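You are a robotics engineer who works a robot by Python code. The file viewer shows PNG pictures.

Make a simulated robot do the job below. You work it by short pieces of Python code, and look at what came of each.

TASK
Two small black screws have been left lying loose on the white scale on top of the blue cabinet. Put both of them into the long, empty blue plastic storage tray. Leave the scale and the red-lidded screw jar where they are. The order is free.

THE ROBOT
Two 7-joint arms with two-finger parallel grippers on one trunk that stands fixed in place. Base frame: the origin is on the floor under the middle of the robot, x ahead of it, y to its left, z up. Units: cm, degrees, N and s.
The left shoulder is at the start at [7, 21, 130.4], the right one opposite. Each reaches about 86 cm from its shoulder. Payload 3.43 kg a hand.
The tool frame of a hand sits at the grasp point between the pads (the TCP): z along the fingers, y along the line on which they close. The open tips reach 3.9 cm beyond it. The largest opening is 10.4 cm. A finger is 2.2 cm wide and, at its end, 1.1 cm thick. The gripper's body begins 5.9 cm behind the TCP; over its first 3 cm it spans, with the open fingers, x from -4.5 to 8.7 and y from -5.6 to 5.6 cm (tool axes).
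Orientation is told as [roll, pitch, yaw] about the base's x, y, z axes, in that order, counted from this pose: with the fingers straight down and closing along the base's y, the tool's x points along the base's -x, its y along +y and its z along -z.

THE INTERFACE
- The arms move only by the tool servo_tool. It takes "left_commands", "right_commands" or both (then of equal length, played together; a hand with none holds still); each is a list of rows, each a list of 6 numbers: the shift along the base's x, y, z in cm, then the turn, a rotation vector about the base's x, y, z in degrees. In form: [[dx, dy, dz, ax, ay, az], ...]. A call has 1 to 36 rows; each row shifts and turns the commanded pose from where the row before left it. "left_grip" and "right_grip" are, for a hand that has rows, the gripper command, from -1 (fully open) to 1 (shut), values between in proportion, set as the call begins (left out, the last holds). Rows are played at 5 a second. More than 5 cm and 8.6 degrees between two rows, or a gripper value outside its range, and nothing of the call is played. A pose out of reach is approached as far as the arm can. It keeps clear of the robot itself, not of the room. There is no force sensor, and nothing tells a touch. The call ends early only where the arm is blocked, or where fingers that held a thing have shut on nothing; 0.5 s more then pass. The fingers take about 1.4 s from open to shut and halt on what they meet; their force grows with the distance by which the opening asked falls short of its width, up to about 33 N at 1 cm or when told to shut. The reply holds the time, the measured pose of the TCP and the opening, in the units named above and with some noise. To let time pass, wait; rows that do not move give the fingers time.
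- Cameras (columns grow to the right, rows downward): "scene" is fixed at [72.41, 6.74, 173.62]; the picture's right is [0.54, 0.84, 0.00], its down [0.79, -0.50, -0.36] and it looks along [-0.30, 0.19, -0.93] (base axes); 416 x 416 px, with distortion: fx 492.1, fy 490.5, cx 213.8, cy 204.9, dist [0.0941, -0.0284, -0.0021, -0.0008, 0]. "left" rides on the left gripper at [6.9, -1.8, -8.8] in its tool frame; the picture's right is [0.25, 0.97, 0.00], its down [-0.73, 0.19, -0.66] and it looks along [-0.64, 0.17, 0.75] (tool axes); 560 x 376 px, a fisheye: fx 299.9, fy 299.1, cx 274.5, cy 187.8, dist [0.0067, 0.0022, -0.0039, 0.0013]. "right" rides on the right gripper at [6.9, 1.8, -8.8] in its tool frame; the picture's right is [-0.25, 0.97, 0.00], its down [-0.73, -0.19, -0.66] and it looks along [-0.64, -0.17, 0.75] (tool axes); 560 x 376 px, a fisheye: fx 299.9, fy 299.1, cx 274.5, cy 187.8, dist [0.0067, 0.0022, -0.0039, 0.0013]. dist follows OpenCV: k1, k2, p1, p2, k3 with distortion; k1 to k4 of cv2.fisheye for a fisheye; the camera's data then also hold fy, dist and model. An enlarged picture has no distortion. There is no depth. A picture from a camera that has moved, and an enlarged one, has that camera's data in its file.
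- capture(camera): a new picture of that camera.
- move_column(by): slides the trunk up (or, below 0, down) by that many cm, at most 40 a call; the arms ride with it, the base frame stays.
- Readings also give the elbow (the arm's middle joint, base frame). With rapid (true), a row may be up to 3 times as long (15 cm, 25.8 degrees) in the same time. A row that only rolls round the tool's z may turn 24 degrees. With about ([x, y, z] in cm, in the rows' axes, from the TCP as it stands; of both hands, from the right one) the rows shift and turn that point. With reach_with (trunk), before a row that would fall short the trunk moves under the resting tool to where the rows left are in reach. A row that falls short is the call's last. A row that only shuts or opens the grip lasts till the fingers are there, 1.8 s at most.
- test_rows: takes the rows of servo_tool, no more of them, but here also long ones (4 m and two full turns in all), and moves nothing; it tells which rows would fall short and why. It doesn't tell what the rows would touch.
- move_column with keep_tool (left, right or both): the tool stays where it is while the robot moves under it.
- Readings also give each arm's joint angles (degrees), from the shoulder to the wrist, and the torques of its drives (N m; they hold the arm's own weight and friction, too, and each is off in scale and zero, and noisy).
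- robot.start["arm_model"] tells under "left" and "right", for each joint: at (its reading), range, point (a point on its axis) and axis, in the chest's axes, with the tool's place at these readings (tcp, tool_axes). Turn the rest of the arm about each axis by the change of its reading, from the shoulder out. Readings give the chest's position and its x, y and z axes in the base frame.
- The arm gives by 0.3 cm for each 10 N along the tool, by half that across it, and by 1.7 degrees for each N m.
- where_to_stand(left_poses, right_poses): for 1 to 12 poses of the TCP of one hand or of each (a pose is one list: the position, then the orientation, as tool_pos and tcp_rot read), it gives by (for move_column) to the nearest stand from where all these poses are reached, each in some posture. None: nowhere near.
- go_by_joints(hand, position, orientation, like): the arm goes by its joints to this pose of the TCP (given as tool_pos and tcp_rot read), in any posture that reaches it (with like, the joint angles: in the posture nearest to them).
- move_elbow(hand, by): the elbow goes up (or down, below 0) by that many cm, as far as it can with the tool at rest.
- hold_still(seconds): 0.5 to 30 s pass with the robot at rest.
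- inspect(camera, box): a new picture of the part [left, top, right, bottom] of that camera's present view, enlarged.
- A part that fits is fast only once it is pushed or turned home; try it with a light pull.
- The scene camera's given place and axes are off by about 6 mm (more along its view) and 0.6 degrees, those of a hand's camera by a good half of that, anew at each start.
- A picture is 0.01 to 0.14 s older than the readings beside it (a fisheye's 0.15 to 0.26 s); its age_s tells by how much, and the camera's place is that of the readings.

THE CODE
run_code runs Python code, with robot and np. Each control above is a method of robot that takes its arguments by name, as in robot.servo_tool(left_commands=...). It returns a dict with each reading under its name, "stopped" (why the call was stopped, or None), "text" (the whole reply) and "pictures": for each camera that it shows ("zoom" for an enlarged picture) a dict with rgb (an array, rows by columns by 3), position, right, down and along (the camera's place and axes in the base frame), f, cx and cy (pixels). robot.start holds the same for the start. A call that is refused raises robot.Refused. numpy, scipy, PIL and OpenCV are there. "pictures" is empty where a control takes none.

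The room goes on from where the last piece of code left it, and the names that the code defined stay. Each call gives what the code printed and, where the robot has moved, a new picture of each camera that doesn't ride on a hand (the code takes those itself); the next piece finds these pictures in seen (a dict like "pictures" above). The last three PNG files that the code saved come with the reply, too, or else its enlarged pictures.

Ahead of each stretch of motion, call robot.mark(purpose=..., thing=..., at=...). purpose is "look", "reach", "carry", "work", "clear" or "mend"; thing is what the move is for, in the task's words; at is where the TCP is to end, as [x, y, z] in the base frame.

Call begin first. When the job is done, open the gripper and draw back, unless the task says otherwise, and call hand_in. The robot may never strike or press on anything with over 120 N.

Request:
begin()

```text
The code runs in /workdir/runs/start0.
clock: 0.0
left_tool_pos: [30.2, 38.95, 109.37]
left_tcp_rot: [-0.1, 0.2, 0.1]
left_gripper_width: 10.38
left_joint angles: [-13.1, 122.0, 1.7, 140.1, -57.7, 10.1, 147.3]
left_joint torques: [8.21, 11.9, 6.1, -1.74, 0.21, -0.04, 0.11]
left_elbow: [14.13, 50.79, 148.47]
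right_tool_pos: [30.8, 2.67, 106.83]
right_tcp_rot: [0.0, 0.0, 0.0]
right_gripper_width: 10.39
right_joint angles: [107.5, -1.9, -98.1, 130.0, -72.1, 7.7, -138.2]
right_joint torques: [13.23, 2.65, 3.76, -0.34, 0.02, -0.03, 0.06]
right_elbow: [41.03, -16.72, 140.72]
trunk travel left (down, up): [-79.9, 14.1]
chest position: [0.32, 0.34, 130.39]
chest axes: [[1.0, 0.0, -0.0029], [0.0, 1.0, -0.002], [0.0029, 0.002, 1.0]]
at 0 s; pictures: scene
```

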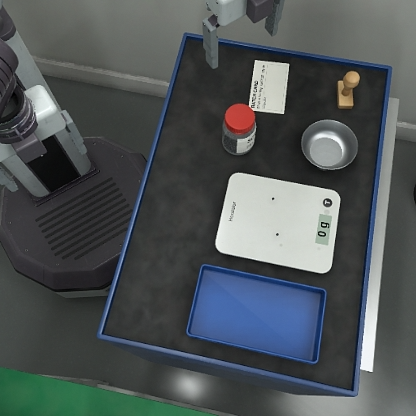

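```python
from PIL import Image
import cv2
print({k:v for k,v in robot.start.items() if k not in('pictures','text')})
def save(p,name,s=1):
    im=Image.fromarray(p['rgb'])
    if s!=1: im=im.resize((int(im.width*s),int(im.height*s)),Image.LANCZOS)
    im.save(name)
def meta(p): return {k:(v if k!='rgb' else v.shape) for k,v in p.items()}
S0=robot.start['pictures']['scene']
print(meta(S0))
r=robot.inspect(camera='scene',box=[205,160,345,300]); Z1=r['pictures']['zoom']; print(meta(Z1)); save(Z1,'z1.png')
L0=robot.capture(camera='left')['pictures']['left']; print(meta(L0)); save(L0,'l0.png',1.5)
R0=robot.capture(camera='right')['pictures']['right']; print(meta(R0)); save(R0,'r0.png',1.5)
```

```text
{'stopped': None, 'clock': 0.0, 'left_tool_pos': [30.2, 38.95, 109.37], 'left_tcp_rot': [-0.1, 0.2, 0.1], 'left_gripper_width': 10.38, 'left_joint angles': [-13.1, 122.0, 1.7, 140.1, -57.7, 10.1, 147.3], 'left_joint torques': [8.21, 11.9, 6.1, -1.74, 0.21, -0.04, 0.11], 'left_elbow': [14.13, 50.79, 148.47], 'right_tool_pos': [30.8, 2.67, 106.83], 'right_tcp_rot': [0.0, 0.0, 0.0], 'right_gripper_width': 10.39, 'right_joint angles': [107.5, -1.9, -98.1, 130.0, -72.1, 7.7, -138.2], 'right_joint torques': [13.23, 2.65, 3.76, -0.34, 0.02, -0.03, 0.06], 'right_elbow': [41.03, -16.72, 140.72], 'trunk travel left (down, up)': [-79.9, 14.1], 'chest position': [0.32, 0.34, 130.39], 'chest axes': [[1.0, 0.0, -0.0029], [0.0, 1.0, -0.002], [0.0029, 0.002, 1.0]], 'arm_model': {'left': {'at': [-13.09, 122.04, 1.71, 140.05, -57.71, 10.09, 147.26], 'range': [[-66.0, 170.0], [-23.0, 147.0], [-147.0, 147.0], [2.0, 144.0], [-84.0, 84.0], [-115.0, 115.0], [-172.0, 172.0]], 'point': [[6.62, 13.62, 0.07], [6.62, 20.69, 0.09], [7.89, 29.71, 5.61], [13.8, 50.71, 17.91], [28.32, 37.61, 6.73], [29.47, 38.35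, -0.72], [29.5, 38.37, -6.22]], 'axis': [[0.0, -1.0, -0.002], [0.9747, 0.0005, -0.2236], [-0.1186, -0.8466, -0.5188], [-0.1604, 0.532, -0.8314], [-0.8274, -0.5318, -0.1806], [-0.5407, 0.8412, 0.0], [-0.0047, -0.003, 1.0]], 'slides': [False, False, False, False, False, False, False], 'tcp': [29.57, 38.41, -20.67], 'tool_axes': [[-1.0, 0.0001, -0.0047], [0.0001, 1.0, 0.003], [0.0047, 0.003, -1.0]]}, 'right': {'at': [107.5, -1.88, -98.14, 130.0, -72.12, 7.71, -138.18], 'range': [[-66.0, 170.0], [-23.0, 147.0], [-147.0, 147.0], [2.0, 144.0], [-84.0, 84.0], [-115.0, 115.0], [-172.0, 172.0]], 'point': [[6.62, -14.15, 0.01], [6.62, -21.22, 0.0], [16.77, -20.87, 3.23], [40.48, -17.07, 10.34], [29.26, 1.38, 3.98], [30.05, 2.09, -3.52], [30.08, 2.11, -9.02]], 'axis': [[0.0, -1.0, -0.002], [0.3035, 0.0019, -0.9528], [0.9523, 0.0322, 0.3034], [-0.3049, 0.1396, 0.9421], [0.7372, 0.6609, 0.1407], [-0.6675, 0.7446, -0.0004], [0.0052, 0.0041, -1.0]], 'slides': [False, False, False, False, False, False, False], 'tcp': [30.16, 2.17, -23.47], 'tool_axes': [[-1.0, -0.0009, -0.0052], [-0.0009, 1.0, 0.0041], [0.0052, 0.0041, -1.0]]}}}
{'position': array([ 72.41,   6.74, 173.62]), 'right': array([0.5383, 0.8427, 0.    ]), 'down': array([ 0.7862, -0.5022, -0.3603]), 'along': array([-0.3036,  0.1939, -0.9329]), 'f': 492.1, 'cx': 213.8, 'cy': 204.9, 'fy': 490.5, 'dist': array([ 0.0941, -0.0284, -0.0021, -0.0008,  0.    ]), 'model': 'radial', 'age_s': 0.036, 'rgb': (416, 416, 3)}
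{'position': array([ 72.41,   6.74, 173.62]), 'right': array([0.5383, 0.8427, 0.    ]), 'down': array([ 0.7862, -0.5022, -0.3603]), 'along': array([-0.3036,  0.1939, -0.9329]), 'f': 1460.6, 'cx': 27.4, 'cy': 133.4, 'age_s': 0.057, 'rgb': (416, 416, 3)}
{'position': array([ 23.49,  37.04, 118.11]), 'right': array([-0.2527,  0.9675, -0.0018]), 'down': array([0.7298, 0.1919, 0.6562]), 'along': array([ 0.6352,  0.1645, -0.7547]), 'f': 299.9, 'cx': 274.5, 'cy': 187.8, 'fy': 299.1, 'dist': array([ 0.0067,  0.0022, -0.0039,  0.0013]), 'model': 'fisheye', 'age_s': 0.193, 'rgb': (376, 560, 3)}
{'position': array([ 24.02,   4.49, 115.51]), 'right': array([ 0.2528,  0.9675, -0.0017]), 'down': array([ 0.7309, -0.1898,  0.6556]), 'along': array([ 0.634 , -0.167 , -0.7551]), 'f': 299.9, 'cx': 274.5, 'cy': 187.8, 'fy': 299.1, 'dist': array([ 0.0067,  0.0022, -0.0039,  0.0013]), 'model': 'fisheye', 'age_s': 0.218, 'rgb': (376, 560, 3)}
at 3 s; pictures: z1.png, l0.png, r0.png
```

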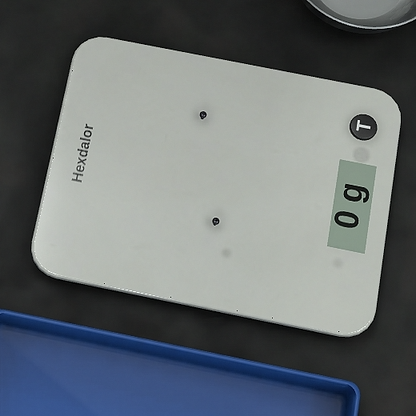

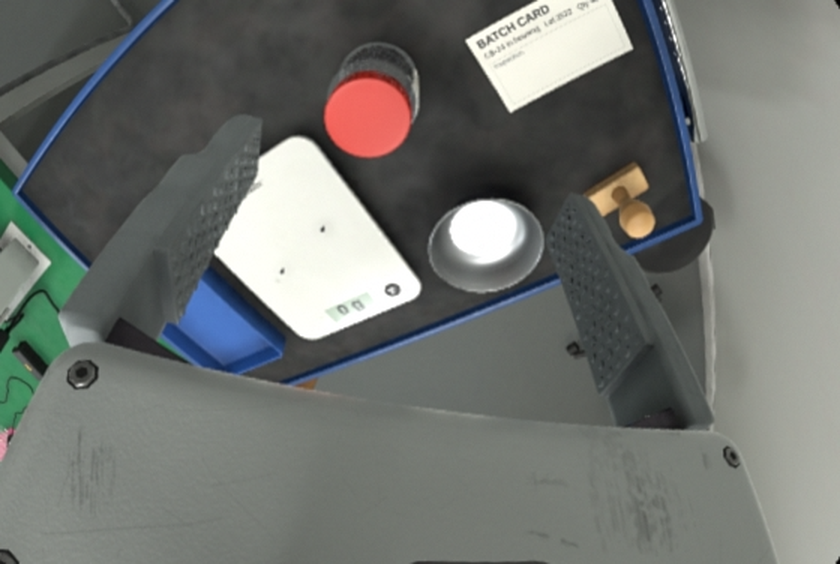

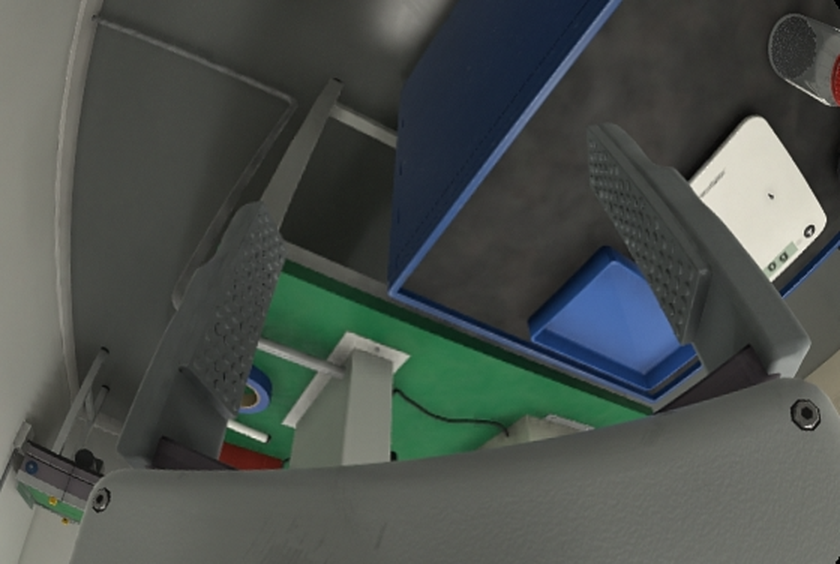

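```python
Z2=robot.inspect(camera='scene',box=[245,183,315,253])['pictures']['zoom']; print(meta(Z2)); save(Z2,'z2.png',2)
ZL=robot.inspect(camera='left',box=[168,133,238,203])['pictures']['zoom']; print(meta(ZL)); save(ZL,'zl.png',2)
ZR=robot.inspect(camera='right',box=[480,100,550,170])['pictures']['zoom']; print(meta(ZR)); save(ZR,'zr.png',2)
```

```text
{'position': array([ 72.41,   6.74, 173.62]), 'right': array([0.5383, 0.8427, 0.    ]), 'down': array([ 0.7862, -0.5022, -0.3603]), 'along': array([-0.3036,  0.1939, -0.9329]), 'f': 2917.8, 'cx': -183.4, 'cy': 129.9, 'age_s': 0.039, 'rgb': (416, 416, 3)}
{'position': array([ 23.49,  37.04, 118.11]), 'right': array([-0.2527,  0.9675, -0.0018]), 'down': array([0.7298, 0.1919, 0.6562]), 'along': array([ 0.6352,  0.1645, -0.7547]), 'f': 2089.0, 'cx': 799.2, 'cy': 426.3, 'age_s': 0.182, 'rgb': (560, 560, 3)}
{'position': array([ 24.02,   4.49, 115.51]), 'right': array([ 0.2528,  0.9675, -0.0017]), 'down': array([ 0.7309, -0.1898,  0.6556]), 'along': array([ 0.634 , -0.167 , -0.7551]), 'f': 1033.3, 'cx': -842.3, 'cy': 540.2, 'age_s': 0.204, 'rgb': (560, 560, 3)}
at 7 s; pictures: z2.png, zl.png, zr.png
```

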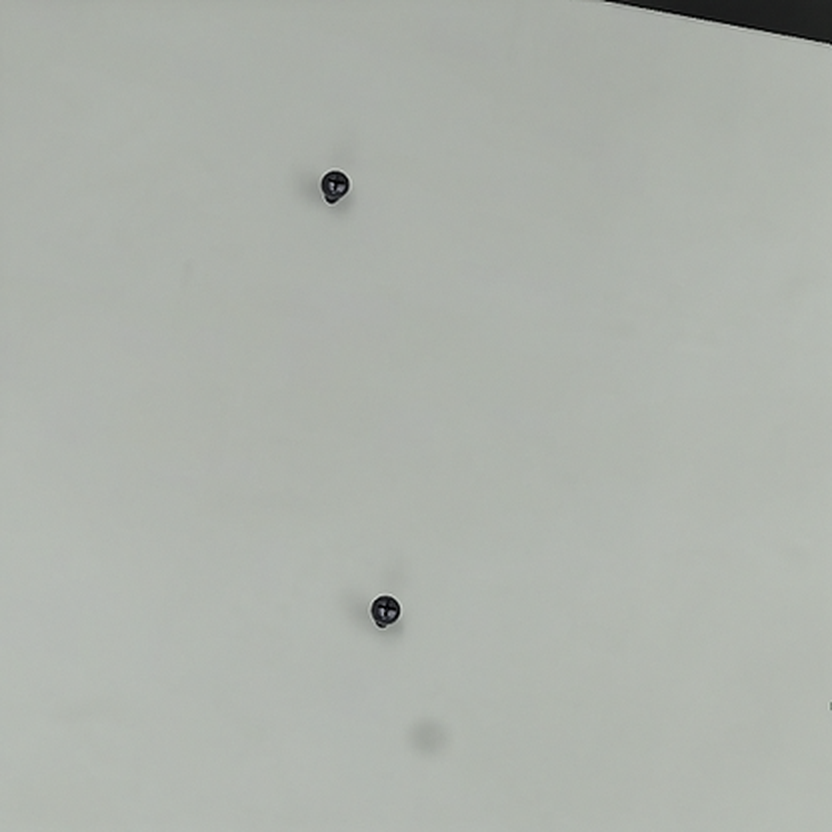

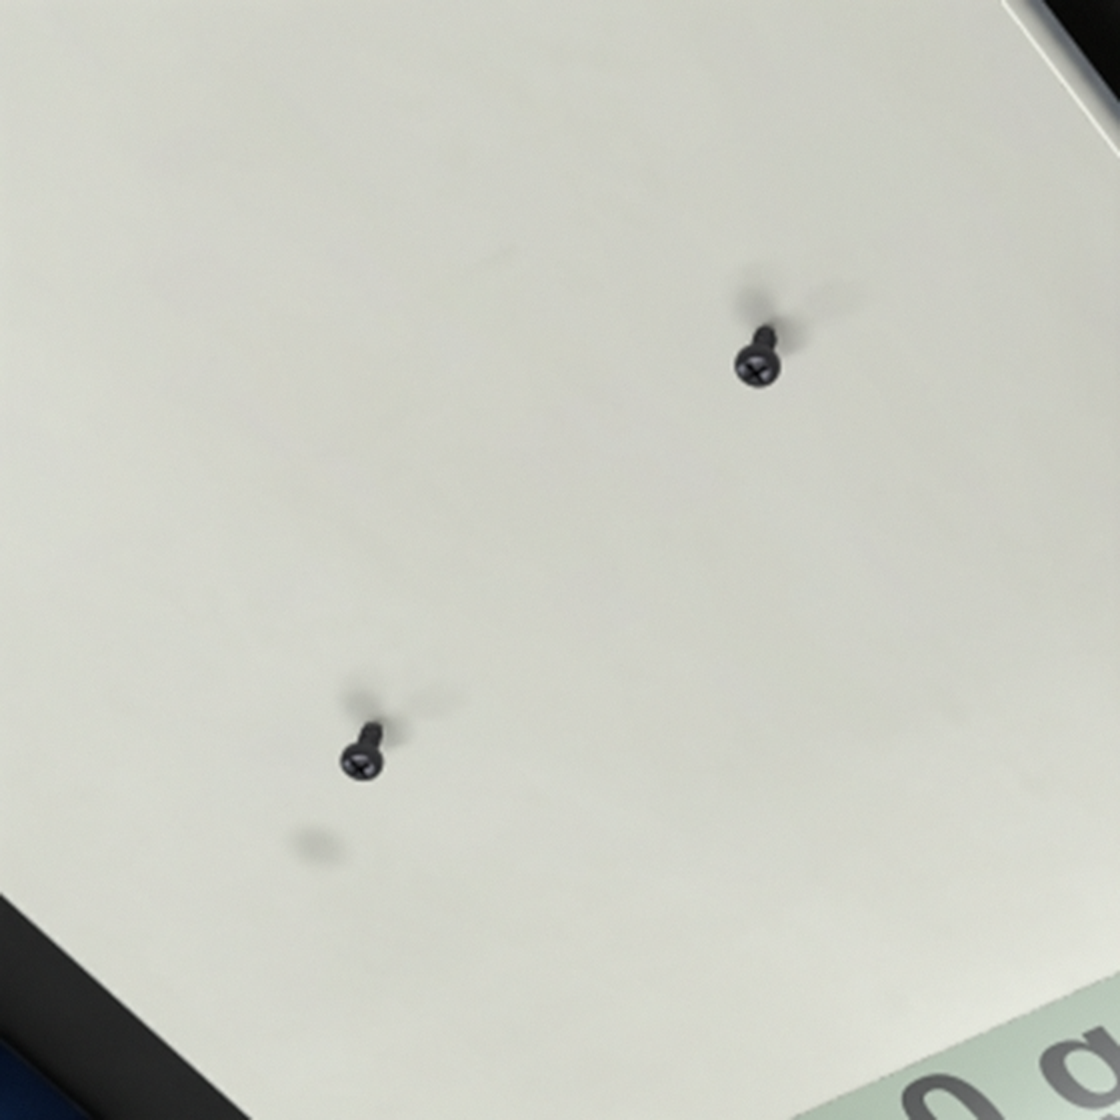

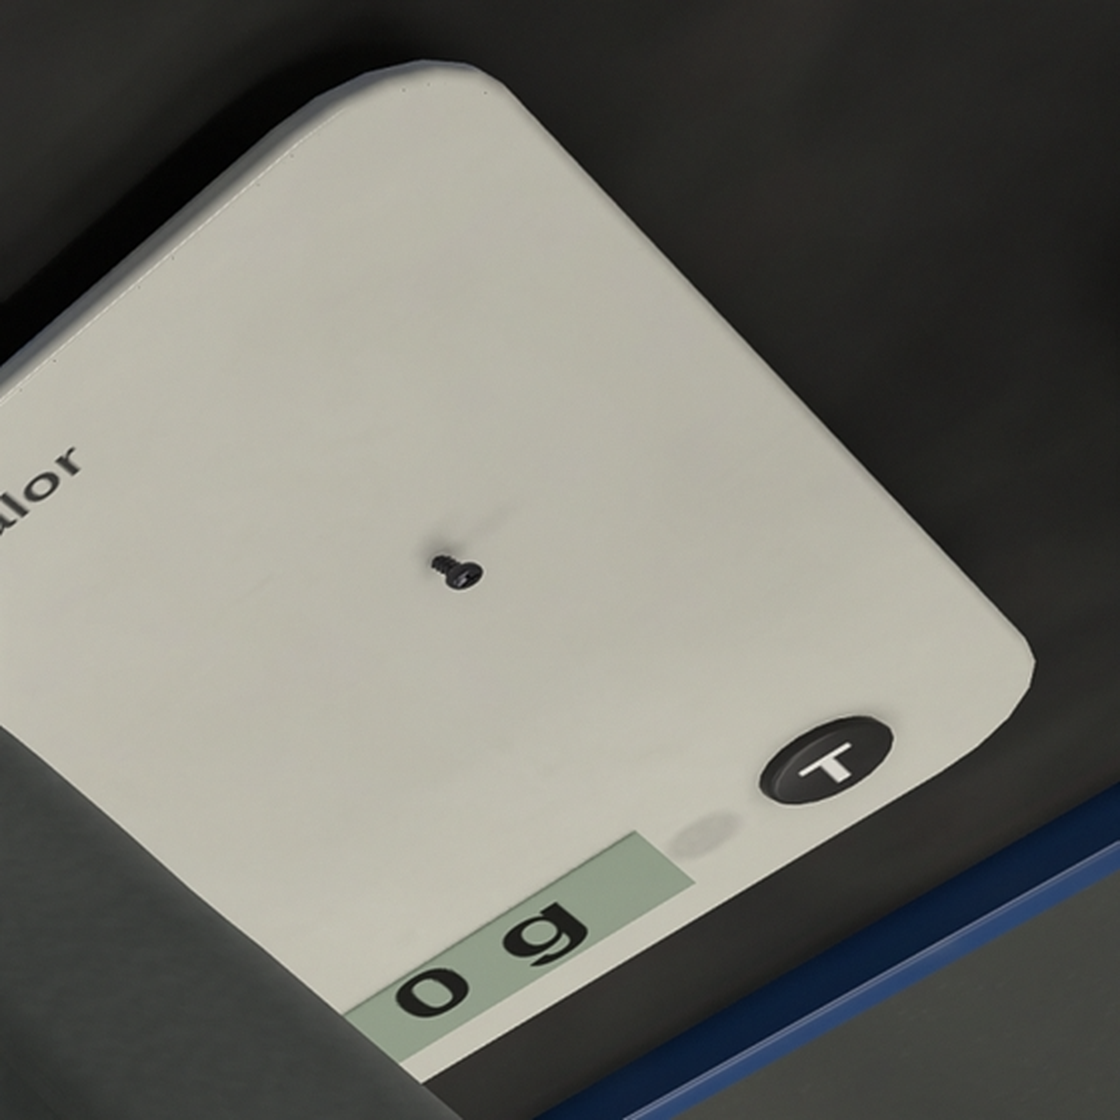

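```python
def ray(p,u,v):
    fy=p.get('fy',p['f'])
    if 'dist' in p:
        K=np.array([[p['f'],0,p['cx']],[0,fy,p['cy']],[0,0,1]],float)
        pt=np.array([[[u,v]]],float)
        if p['model']=='fisheye': x,y=cv2.fisheye.undistortPoints(pt,K,np.array(p['dist'],float))[0,0]
        else: x,y=cv2.undistortPoints(pt,K,np.array(p['dist'],float))[0,0]
    else: x,y=(u-p['cx'])/p['f'],(v-p['cy'])/fy
    d=np.array(p['right'])*x+np.array(p['down'])*y+np.array(p['along'])
    return np.array(p['position'],float),d/np.linalg.norm(d)
def tri(rs):
    A=np.zeros((3,3));b=np.zeros(3)
    for o,d in rs:
        M=np.eye(3)-np.outer(d,d);A+=M;b+=M@o
    X=np.linalg.solve(A,b)
    return X.round(2),[round(float(np.linalg.norm(np.cross(X-o,d))),2) for o,d in rs]
def onz(r,z):
    o,d=r; return o+d*(z-o[2])/d[2]
def h(p,u,v,s=2): return ray(p,(u+.5)/s-.5,(v+.5)/s-.5)
a=[h(Z2,335,184),h(ZL,757.5,367),h(ZR,464,576)]
print('A',tri(a),tri(a[:2]),tri(a[1:]),tri(a[::2]))
b=[h(Z2,385.5,609),h(ZL,361.5,762)]
print('B',tri(b))
print('Afoot',tri([h(ZL,766,332),h(ZR,439,561)]))
t=[h(Z1,363,127,1),h(L0,393,290,1.5),h(ZR,828,762)]
print('T',tri(t),tri(t[1:]))
print('head dia',46/2/2089*np.linalg.norm(tri(a)[0]-ZL['position']), 28/2/2917.8*np.linalg.norm(tri(a)[0]-Z2['position']))
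ZT=robot.inspect(camera='scene',box=[175,235,335,395])['pictures']['zoom']; save(ZT,'zt.png',2)
ZTL=robot.inspect(camera='left',box=[100,165,200,265])['pictures']['zoom']; save(ZTL,'ztl.png',1.5)
ZTR=robot.inspect(camera='right',box=[340,150,480,290])['pictures']['zoom']; save(ZTR,'ztr.png',1.5)
```

```text
A (array([48.46, 35.19, 84.05]), [0.63, 0.41, 0.38]) (array([48.26, 35.33, 84.22]), [0.49, 0.49]) (array([48.48, 34.86, 83.93]), [0.21, 0.21]) (array([48.62, 35.45, 83.99]), [0.47, 0.47])
B (array([54.64, 31.86, 83.92]), [0.5, 0.5])
Afoot (array([48.46, 34.85, 83.39]), [0.23, 0.23])
T (array([54.75, 43.56, 83.44]), [0.84, 0.66, 0.35]) (array([54.51, 42.97, 83.54]), [0.27, 0.27])
head dia 0.46542801729603783 0.46533975033820857
at 10 s; pictures: zt.png, ztl.png, ztr.png
```

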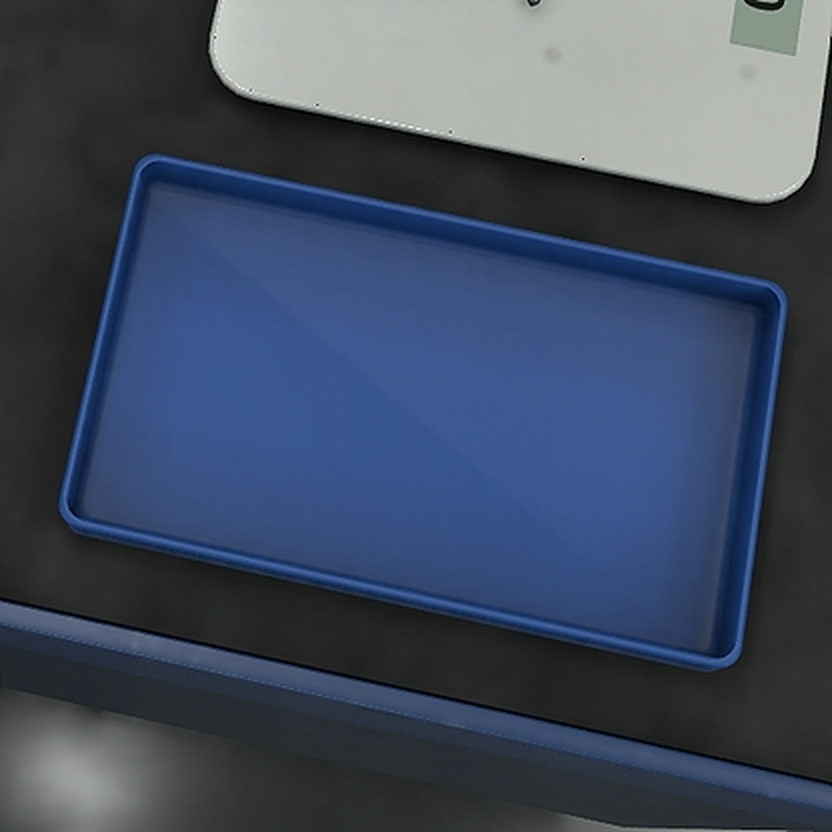

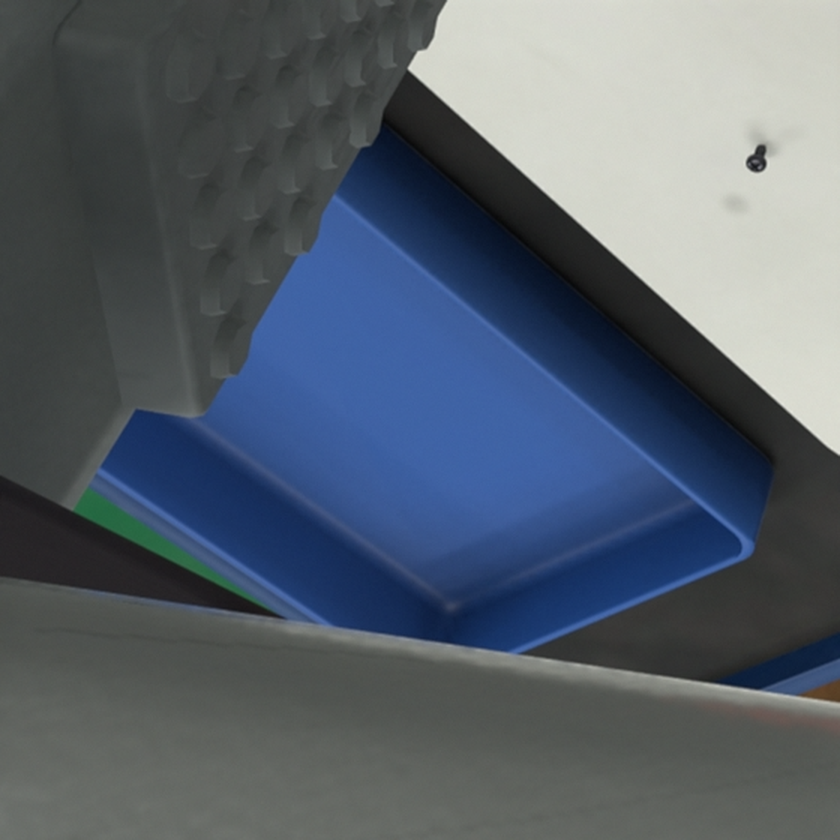

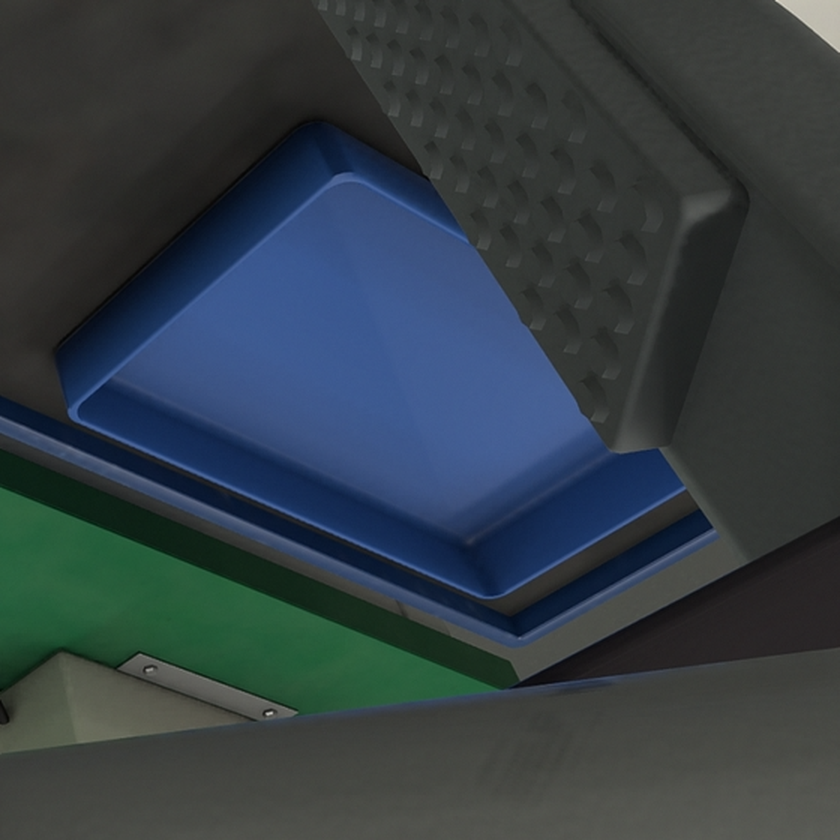

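```python
c1=tri([h(ZT,143,162),h(ZTR,344,176,1.5)]);c2=tri([h(ZT,67,521),h(ZTR,72,415,1.5)]);c3=tri([h(ZT,733,661),h(ZTR,492,597,1.5)]);c4=tri([h(ZT,781,288),h(ZTL,749,550,1.5)])
print(c1,c2,c3,c4)
print('floor corner',tri([h(ZTR,470,545,1.5),h(ZTL,452,610,1.5)]), tri([h(ZTR,470,545,1.5),h(ZTL,452,610,1.5),h(ZT,711,655)]))
for z in (80.5,81,81.5,82): print(z,onz(h(ZTR,313,120,1.5),z),onz(h(ZTR,55,355,1.5),z),onz(h(ZTL,773,468,1.5),z))
print('jar lid',tri([ray(S0,239.5,117),h(L0,368,118,1.5)]))
print('bowl',tri([ray(S0,329.5,144),h(L0,486,245,1.5)]))
F1=robot.inspect(camera='left',box=[110,60,210,160])['pictures']['zoom']; save(F1,'f1.png',1.5)
F2=robot.inspect(camera='left',box=[345,115,445,215])['pictures']['zoom']; save(F2,'f2.png',1.5)
F3=robot.inspect(camera='scene',box=[190,0,290,100])['pictures']['zoom']; save(F3,'f3.png',2)
```

```text
(array([52.47, 16.81, 84.51]), [0.19, 0.19]) (array([61.53,  8.13, 84.27]), [0.12, 0.12]) (array([77.37, 24.19, 84.09]), [0.37, 0.37]) (array([67.99, 32.75, 84.25]), [0.67, 0.67])
floor corner (array([75.98, 23.57, 82.03]), [0.34, 0.34]) (array([76.68, 23.91, 81.68]), [0.29, 0.65, 0.62])
80.5 [53.50264383 17.09830363 80.5       ] [62.44965192  8.07869701 80.5       ] [68.62974113 32.0462627  80.5       ]
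81 [53.08158351 16.91823646 81.        ] [61.9008137   8.02744455 81.        ] [68.02963822 32.11265112 81.        ]
81.5 [52.66052318 16.73816928 81.5       ] [61.35197548  7.97619209 81.5       ] [67.4295353  32.17903955 81.5       ]
82 [52.23946286 16.55810211 82.        ] [60.80313727  7.92493964 82.        ] [66.82943239 32.24542797 82.        ]
jar lid (array([33.39, 37.09, 92.34]), [0.3, 0.3])
bowl (array([45.22, 50.48, 85.64]), [0.97, 0.97])
at 13 s; pictures: f1.png, f2.png, f3.png
```

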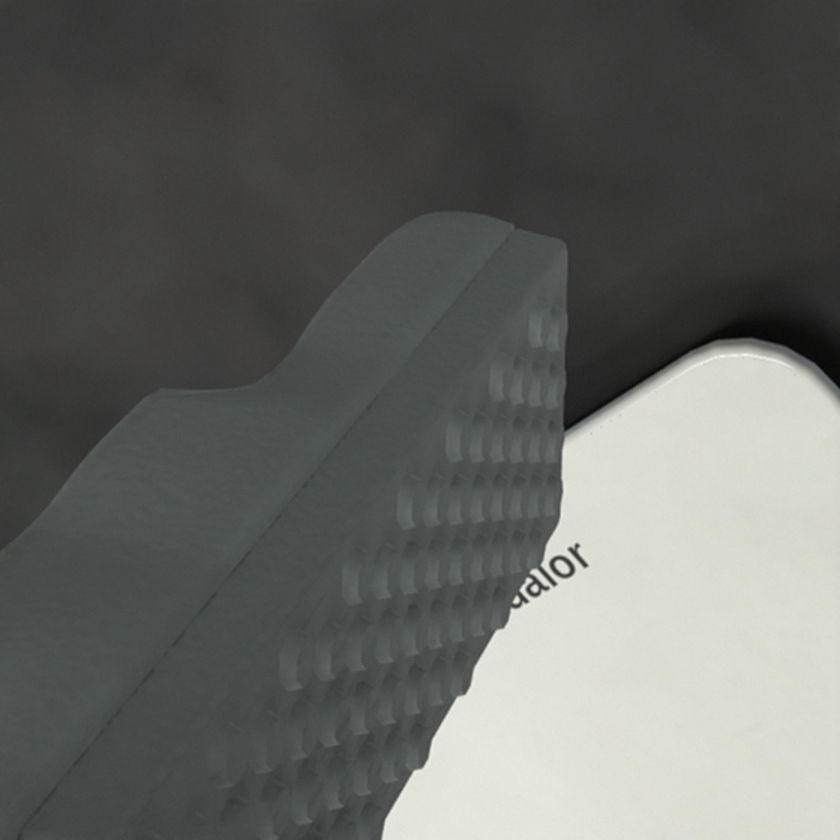

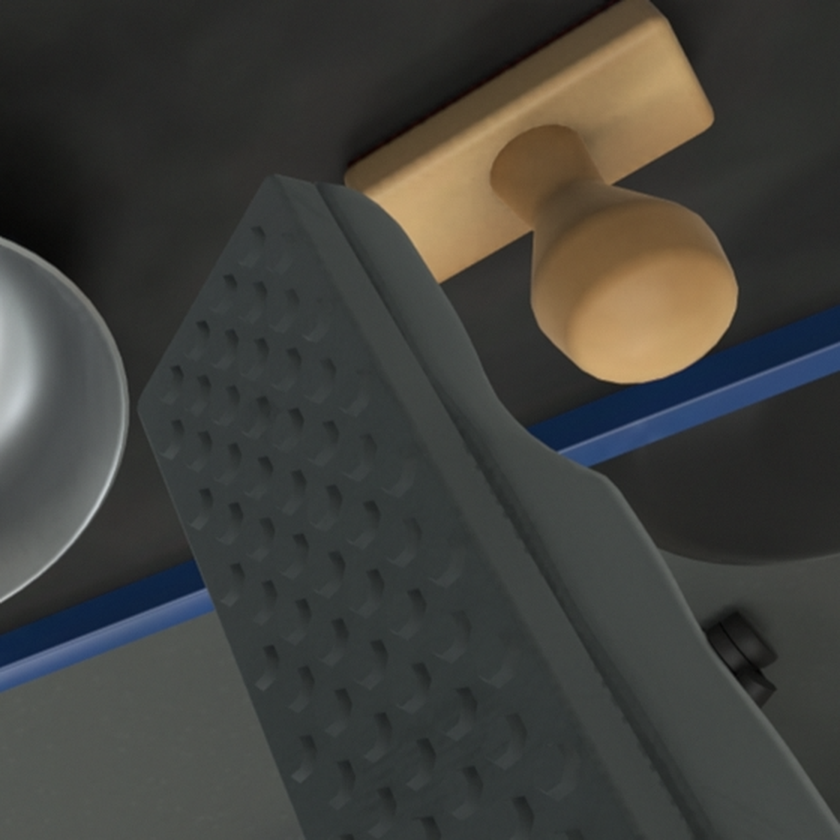

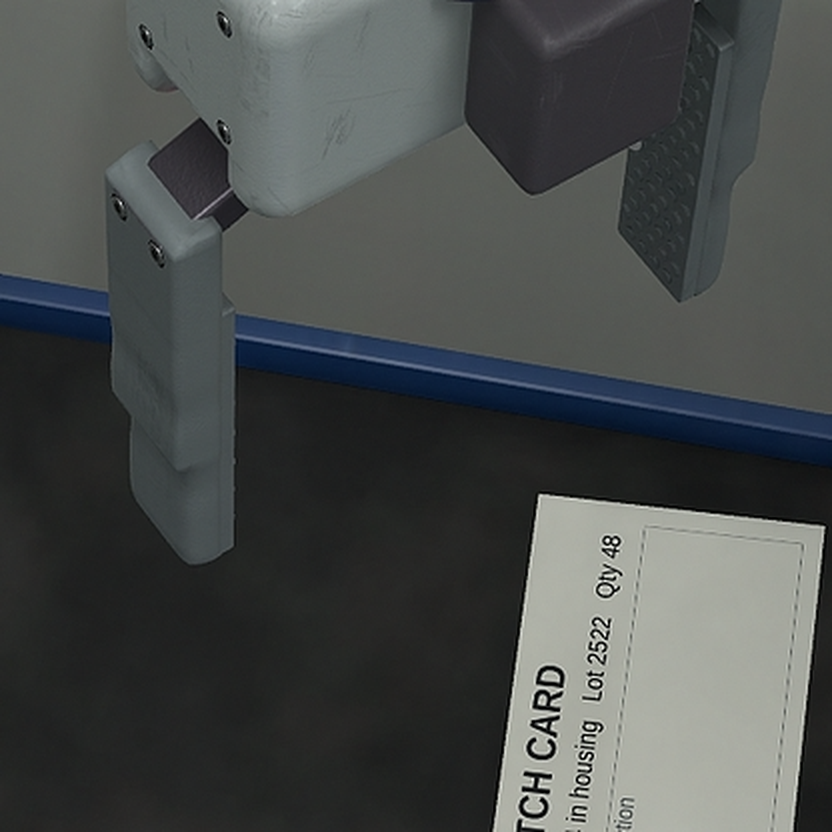

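```python
for yaw in (0,-20,20,40):
    poses=[[48.4,35,96,0,0,yaw],[48.4,35,88,0,0,yaw],[54.7,31.5,88,0,0,yaw],[62.5,18.5,86.5,0,0,yaw],[65,22,86.5,0,0,yaw],[65,22,97,0,0,yaw]]
    print(yaw,robot.where_to_stand(left_poses=poses)['text'])
    rows=[[18.2,-4,-13,0,0,yaw],[0,0,-8,0,0,0],[0,0,5,0,0,0],[14,-16.5,0,0,0,0],[0,0,-7,0,0,0],[0,0,7,0,0,0],[-7.8,13,0,0,0,0],[0,0,-5,0,0,0],[0,0,5,0,0,0],[10.3,-9.5,0,0,0,0],[0,0,-7,0,0,0]]
    print(robot.test_rows(left_commands=rows)['text'])
from scipy.spatial.transform import Rotation as Rot
R00=np.diag([-1.,1,-1])
def Rtool(rpy): return Rot.from_euler('xyz',rpy,degrees=True).as_matrix()@R00
P0=np.array(robot.start['left_tool_pos']);Rt0=Rtool(robot.start['left_tcp_rot'])
def ony(r,y,P,Rt):
    o,d=r;o=Rt.T@(o-P);d=Rt.T@d
    return (o+d*(y-o[1])/d[1]).round(2)
print(ony(h(F2,274,175,1.5),5.2,P0,Rt0),ony(h(F2,137,410,1.5),5.2,P0,Rt0),ony(h(F1,567,243,1.5),-5.2,P0,Rt0),ony(h(F1,559,522,1.5),-5.2,P0,Rt0))
```

```text
0 by: -20.0
left hand would fall short: row 2, 4, 5, 6, 7, 8, 9, 10, 11 (row 2: joint 1, 2 at its end (1 is at the shoulder); short by 5.5 cm and 0.0 degrees; another posture of the arm reaches the last pose; with reach_with the robot looks for a place from which the rows are in reach)
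-20 by: -20.0
left hand would fall short: row 2, 4, 5, 6, 7, 8, 9, 10, 11 (row 2: joint 1, 2 at its end (1 is at the shoulder); short by 5.5 cm and 0.0 degrees; another posture of the arm reaches the last pose; with reach_with the robot looks for a place from which the rows are in reach)
20 by: -20.0
left hand would fall short: row 2, 4, 5, 6, 7, 8, 9, 10, 11 (row 2: joint 1, 2 at its end (1 is at the shoulder); short by 5.5 cm and 0.0 degrees; another posture of the arm reaches the last pose; with reach_with the robot looks for a place from which the rows are in reach)
40 by: -20.0
left hand would fall short: row 1, 2, 3, 4, 5, 6, 7, 8, 9, 10, 11 (row 1: joint 1, 7 at its end (1 is at the shoulder); short by 5.1 cm and 9.0 degrees; another posture of the arm reaches the last pose; with reach_with the robot looks for a place from which the rows are in reach)
[1.02 5.2  4.27] [-1.15  5.2   4.32] [ 1.14 -5.2   4.12] [-0.9  -5.2   4.06]
at 13 s; pictures: scene
```

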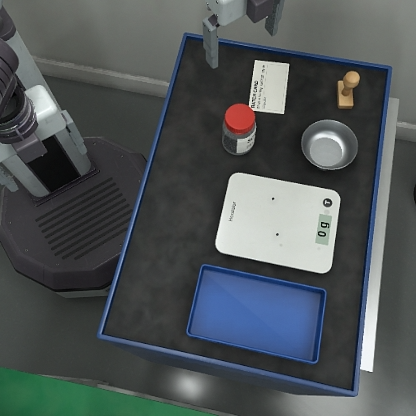

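```python
from scipy.optimize import least_squares
AM=robot.start['arm_model']['left']
CH=np.array(robot.start['chest position']);CA=np.array(robot.start['chest axes']).T
def fk(q,dz=0,full=False,M=AM):
    R=np.eye(3);t=np.zeros(3);pts=[]
    for i in range(7):
        p=np.array(M['point'][i]);ax=np.array(M['axis'][i]);ax=ax/np.linalg.norm(ax)
        pts.append(CH+[0,0,dz]+CA@(R@p+t))
        Ri=Rot.from_rotvec(ax*np.radians(q[i]-M['at'][i])).as_matrix()
        t=R@(p-Ri@p)+t;R=R@Ri
    P=CH+[0,0,dz]+CA@(R@np.array(M['tcp'])+t);Rt=CA@R@np.array(M['tool_axes']).T
    return (P,Rt,pts) if full else (P,Rt)
lo,hi=np.array(AM['range']).T
def ik(P,rpy,q0,dz=0,w=0.01):
    Rd=Rtool(rpy)
    def f(q):
        p,R=fk(q,dz)
        return np.r_[p-P,Rot.from_matrix(R@Rd.T).as_rotvec()*30,w*0.05*(q-q0),0.1*((q-(lo+hi)/2)/((hi-lo)/2))**5]
    s=least_squares(f,np.clip(q0,lo+1,hi-1),bounds=(lo,hi),max_nfev=60)
    return s.x,np.linalg.norm(s.fun[:6])
rng=np.random.default_rng(0)
for dz in (0,-10,-20):
    for P in ([63,21,86.5],[48.4,35,88]):
        sols=[]
        for k in range(10):
            q,e=ik(np.array(P),[0,0,0],rng.uniform(lo,hi),dz,w=0)
            if e<0.05 and not any(np.abs(q-s).max()<8 for s in sols): sols.append(q)
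        print(dz,P)
        for q in sols: print('   ',q.round(0),'elbow',fk(q,dz,True)[2][3].round(0))
```

```text
0 [63, 21, 86.5]
    [  78.    8. -115.   29.  -66.   16.  117.] elbow [ 41.  23. 122.]
    [  78.   -9.  117.   30.   65.   17. -119.] elbow [ 41.  18. 122.]
    [ 64.  10. -31.  18. -71. -56.  74.] elbow [ 40.  25. 117.]
0 [48.4, 35, 88]
    [  81.   50. -109.   88.  -64.   -5.  128.] elbow [ 32.  46. 125.]
    [  19.    7.   16.   94.    2. -115.  -20.] elbow [21. 26. 98.]
-10 [63, 21, 86.5]
    [  93.  -15.  122.   53.   67.   21. -131.] elbow [ 42.  14. 121.]
    [  92.   16. -119.   52.  -68.   19.  130.] elbow [ 42.  28. 120.]
-10 [48.4, 35, 88]
    [ 101.   51. -119.   98.  -68.    4.  136.] elbow [ 31.  47. 123.]
    [-64. 139.  29. 101. -45.  12. 144.] elbow [ 33.  43. 130.]
-20 [63, 21, 86.5]
    [ 106.   16. -126.   59.  -70.   29.  134.] elbow [ 41.  28. 118.]
-20 [48.4, 35, 88]
    [129.  -2. 144. 106.  32.  25. 172.] elbow [ 36.  21. 131.]
    [ 120.   50. -128.  102.  -72.   15.  139.] elbow [ 29.  47. 121.]
    [-52. 136.  35. 104. -59.  19. 142.] elbow [ 29.  45. 125.]
at 13 s; pictures: none, as the robot has not moved
```

```python
qs=np.array(robot.start['left_joint angles'])
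for like in ([110,50,-122,100,-70,10,138],[80,50,-90,100,-60,-15,120]):
    q1,e=ik(np.array([48.4,34.9,107]),[0,0,0],np.array(like,float),0,w=0.05)
    print(q1.round(0),e)
    for s in np.linspace(0,1,9):
        P,R,pts=fk(qs+(q1-qs)*s,0,True); print(P.round(1),R[:,2].round(2),pts[3].round(0))
```

```text
[ 117.   50. -125.  102.  -73.   13.  139.] 0.00040473917178498114
[ 29.8  38.7 109.5] [ 0. -0. -1.] [ 14.  51. 148.]
[ 29.6  41.3 108.1] [ 0.06 -0.1  -0.99] [  9.  54. 144.]
[ 30.   41.3 105.3] [ 0.1  -0.22 -0.97] [  7.  56. 138.]
[ 31.7  39.1 102.4] [ 0.1  -0.34 -0.93] [  8.  57. 133.]
[ 34.4  35.7 100.2] [ 0.07 -0.43 -0.9 ] [ 12.  56. 128.]
[37.5 32.4 99.3] [ 0.01 -0.44 -0.9 ] [ 17.  55. 127.]
[40.9 30.7 99.8] [-0.04 -0.38 -0.93] [ 23.  53. 129.]
[ 44.6  31.4 102.1] [-0.05 -0.22 -0.97] [ 27.  50. 133.]
[ 48.4  34.9 107. ] [ 0. -0. -1.] [ 30.  47. 140.]
[ 110.   53. -113.  101.  -81.   10.  137.] 0.0013446096677962975
[ 29.8  38.7 109.5] [ 0. -0. -1.] [ 14.  51. 148.]
[ 29.8  41.7 108.4] [ 0.06 -0.08 -1.  ] [  9.  54. 144.]
[ 30.3  42.3 105.9] [ 0.1  -0.18 -0.98] [  7.  56. 139.]
[ 31.8  40.8 103. ] [ 0.1  -0.28 -0.95] [  8.  57. 133.]
[ 34.4  38.1 100.8] [ 0.08 -0.36 -0.93] [ 11.  56. 129.]
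[37.5 35.1 99.8] [ 0.03 -0.38 -0.92] [ 16.  55. 127.]
[ 41.   33.  100.3] [-0.01 -0.33 -0.94] [ 22.  53. 128.]
[ 44.7  32.8 102.5] [-0.03 -0.2  -0.98] [ 27.  51. 131.]
[ 48.4  34.9 107. ] [ 0. -0. -1.] [ 30.  48. 137.]
at 13 s; pictures: none, as the robot has not moved
```

```python
def show(r,hand='left'):
    print(r['stopped'],r['clock'],r[hand+'_tool_pos'],r[hand+'_tcp_rot'],r[hand+'_gripper_width'],r[hand+'_joint angles'],r[hand+'_joint torques'],r['chest position'])
q1,e=ik(np.array([48.4,34.9,108]),[0,0,0],np.array([110,52,-115,101,-78,10,137.]),0,w=0.05);print(q1,e)
robot.mark(purpose='reach',thing='first small black screw',at=[48.4,34.9,88.6])
try:
    r=robot.go_by_joints(hand='left',position=[48.4,34.9,108],orientation=[0,0,0],like=[float(x) for x in q1]);show(r);print(r['text'])
    c=robot.capture(camera='left');L1=c['pictures']['left'];save(L1,'l1.png',1.5);print(c['text'])
except robot.Refused as ex: print('refused',ex)
```

```text
[ 116.57536493   50.9259496  -122.20646973  102.00584425  -75.85723283
   13.76059508  138.11898164] 0.0004570262248401918
None 18.6 [48.44, 34.91, 108.01] [-0.2, 0.1, 0.4] 10.38 [116.9, 51.6, -121.6, 103.5, -76.4, 13.5, 139.1] [16.78, -5.89, 8.42, -1.56, 0.1, -0.15, 0.11] [0.45, 0.26, 130.41]
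clock: 18.6
left_tool_pos: [48.44, 34.91, 108.01]
left_tcp_rot: [-0.2, 0.1, 0.4]
left_gripper_width: 10.38
left_joint angles: [116.9, 51.6, -121.6, 103.5, -76.4, 13.5, 139.1]
left_joint torques: [16.78, -5.89, 8.42, -1.56, 0.1, -0.15, 0.11]
left_elbow: [29.06, 47.18, 140.11]
right_tool_pos: [30.8, 2.68, 106.79]
right_tcp_rot: [-0.1, 0.1, -0.1]
right_gripper_width: 10.39
right_joint angles: [107.4, -2.1, -98.1, 130.0, -72.2, 7.7, -138.0]
right_joint torques: [13.46, 3.6, 3.35, -0.9, 0.04, -0.04, 0.04]
right_elbow: [40.74, -16.7, 140.58]
trunk travel left (down, up): [-79.9, 14.1]
chest position: [0.45, 0.26, 130.41]
chest axes: [[1.0, 0.0, -0.0038], [0.0, 1.0, -0.0018], [0.0038, 0.0018, 1.0]]
taken
at 19 s; pictures: scene, l1.png
```

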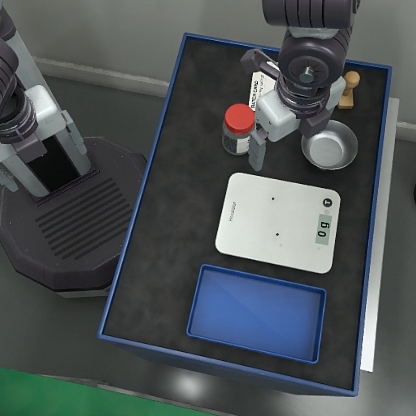

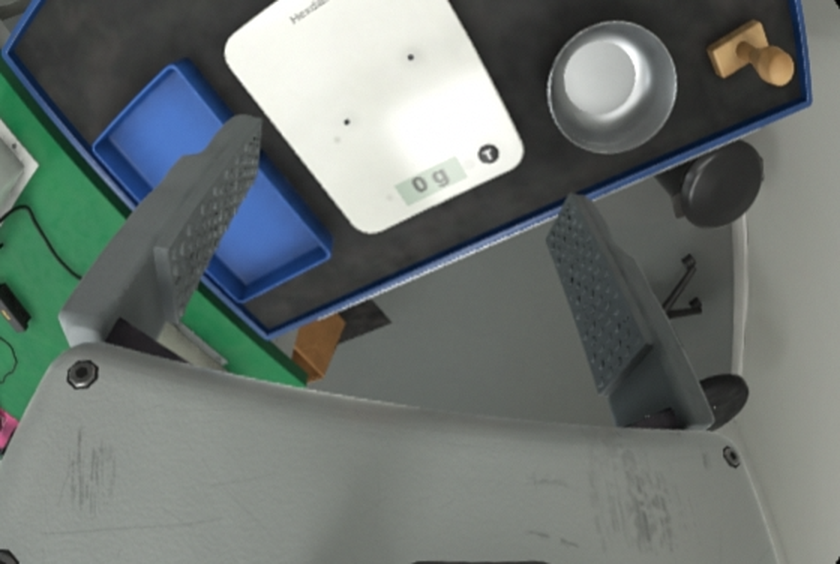

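```python
def proj(p,X):
    d=np.array(X,float)-p['position'];c=np.array([d@p['right'],d@p['down'],d@p['along']])
    fy=p.get('fy',p['f'])
    if 'dist' in p:
        K=np.array([[p['f'],0,p['cx']],[0,fy,p['cy']],[0,0,1]],float)
        if p['model']=='fisheye': return cv2.fisheye.projectPoints(c.reshape(1,1,3),np.zeros(3),np.zeros(3),K,np.array(p['dist'],float))[0].ravel()
        return cv2.projectPoints(c.reshape(1,1,3),np.zeros(3),np.zeros(3),K,np.array(p['dist'],float))[0].ravel()
    return np.array([p['cx']+p['f']*c[0]/c[2],p['cy']+fy*c[1]/c[2]])
def zoom(cam,box,name=None,s=2):
    r=robot.inspect(camera=cam,box=[int(x) for x in box]);p=r['pictures']['zoom']
    p['P']=np.array(r.get('left_tool_pos',[np.nan]*3));p['rot']=np.array(r.get('left_tcp_rot',[np.nan]*3))
    if name: save(p,name,s)
    return p
Y1=zoom('left',[212,20,292,100],'y1.png');print(meta(Y1))
Y1b=zoom('left',[255,70,345,160],'y1b.png');print(meta(Y1b))
Y1c=zoom('left',[50,30,230,210],'y1c.png')
```

```text
{'position': array([ 41.74,  33.26, 116.91]), 'right': array([-0.2541,  0.9672, -0.0034]), 'down': array([0.7311, 0.1943, 0.654 ]), 'along': array([ 0.6332,  0.1638, -0.7565]), 'f': 1673.5, 'cx': 423.4, 'cy': 1066.0, 'age_s': 0.184, 'rgb': (560, 560, 3), 'P': array([nan, nan, nan]), 'rot': array([nan, nan, nan])}
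{'position': array([ 41.74,  33.26, 116.91]), 'right': array([-0.2541,  0.9672, -0.0034]), 'down': array([0.7311, 0.1943, 0.654 ]), 'along': array([ 0.6332,  0.1638, -0.7565]), 'f': 1698.4, 'cx': 123.9, 'cy': 718.4, 'age_s': 0.191, 'rgb': (560, 560, 3), 'P': array([nan, nan, nan]), 'rot': array([nan, nan, nan])}
at 22 s; pictures: y1.png, y1b.png, y1c.png
```

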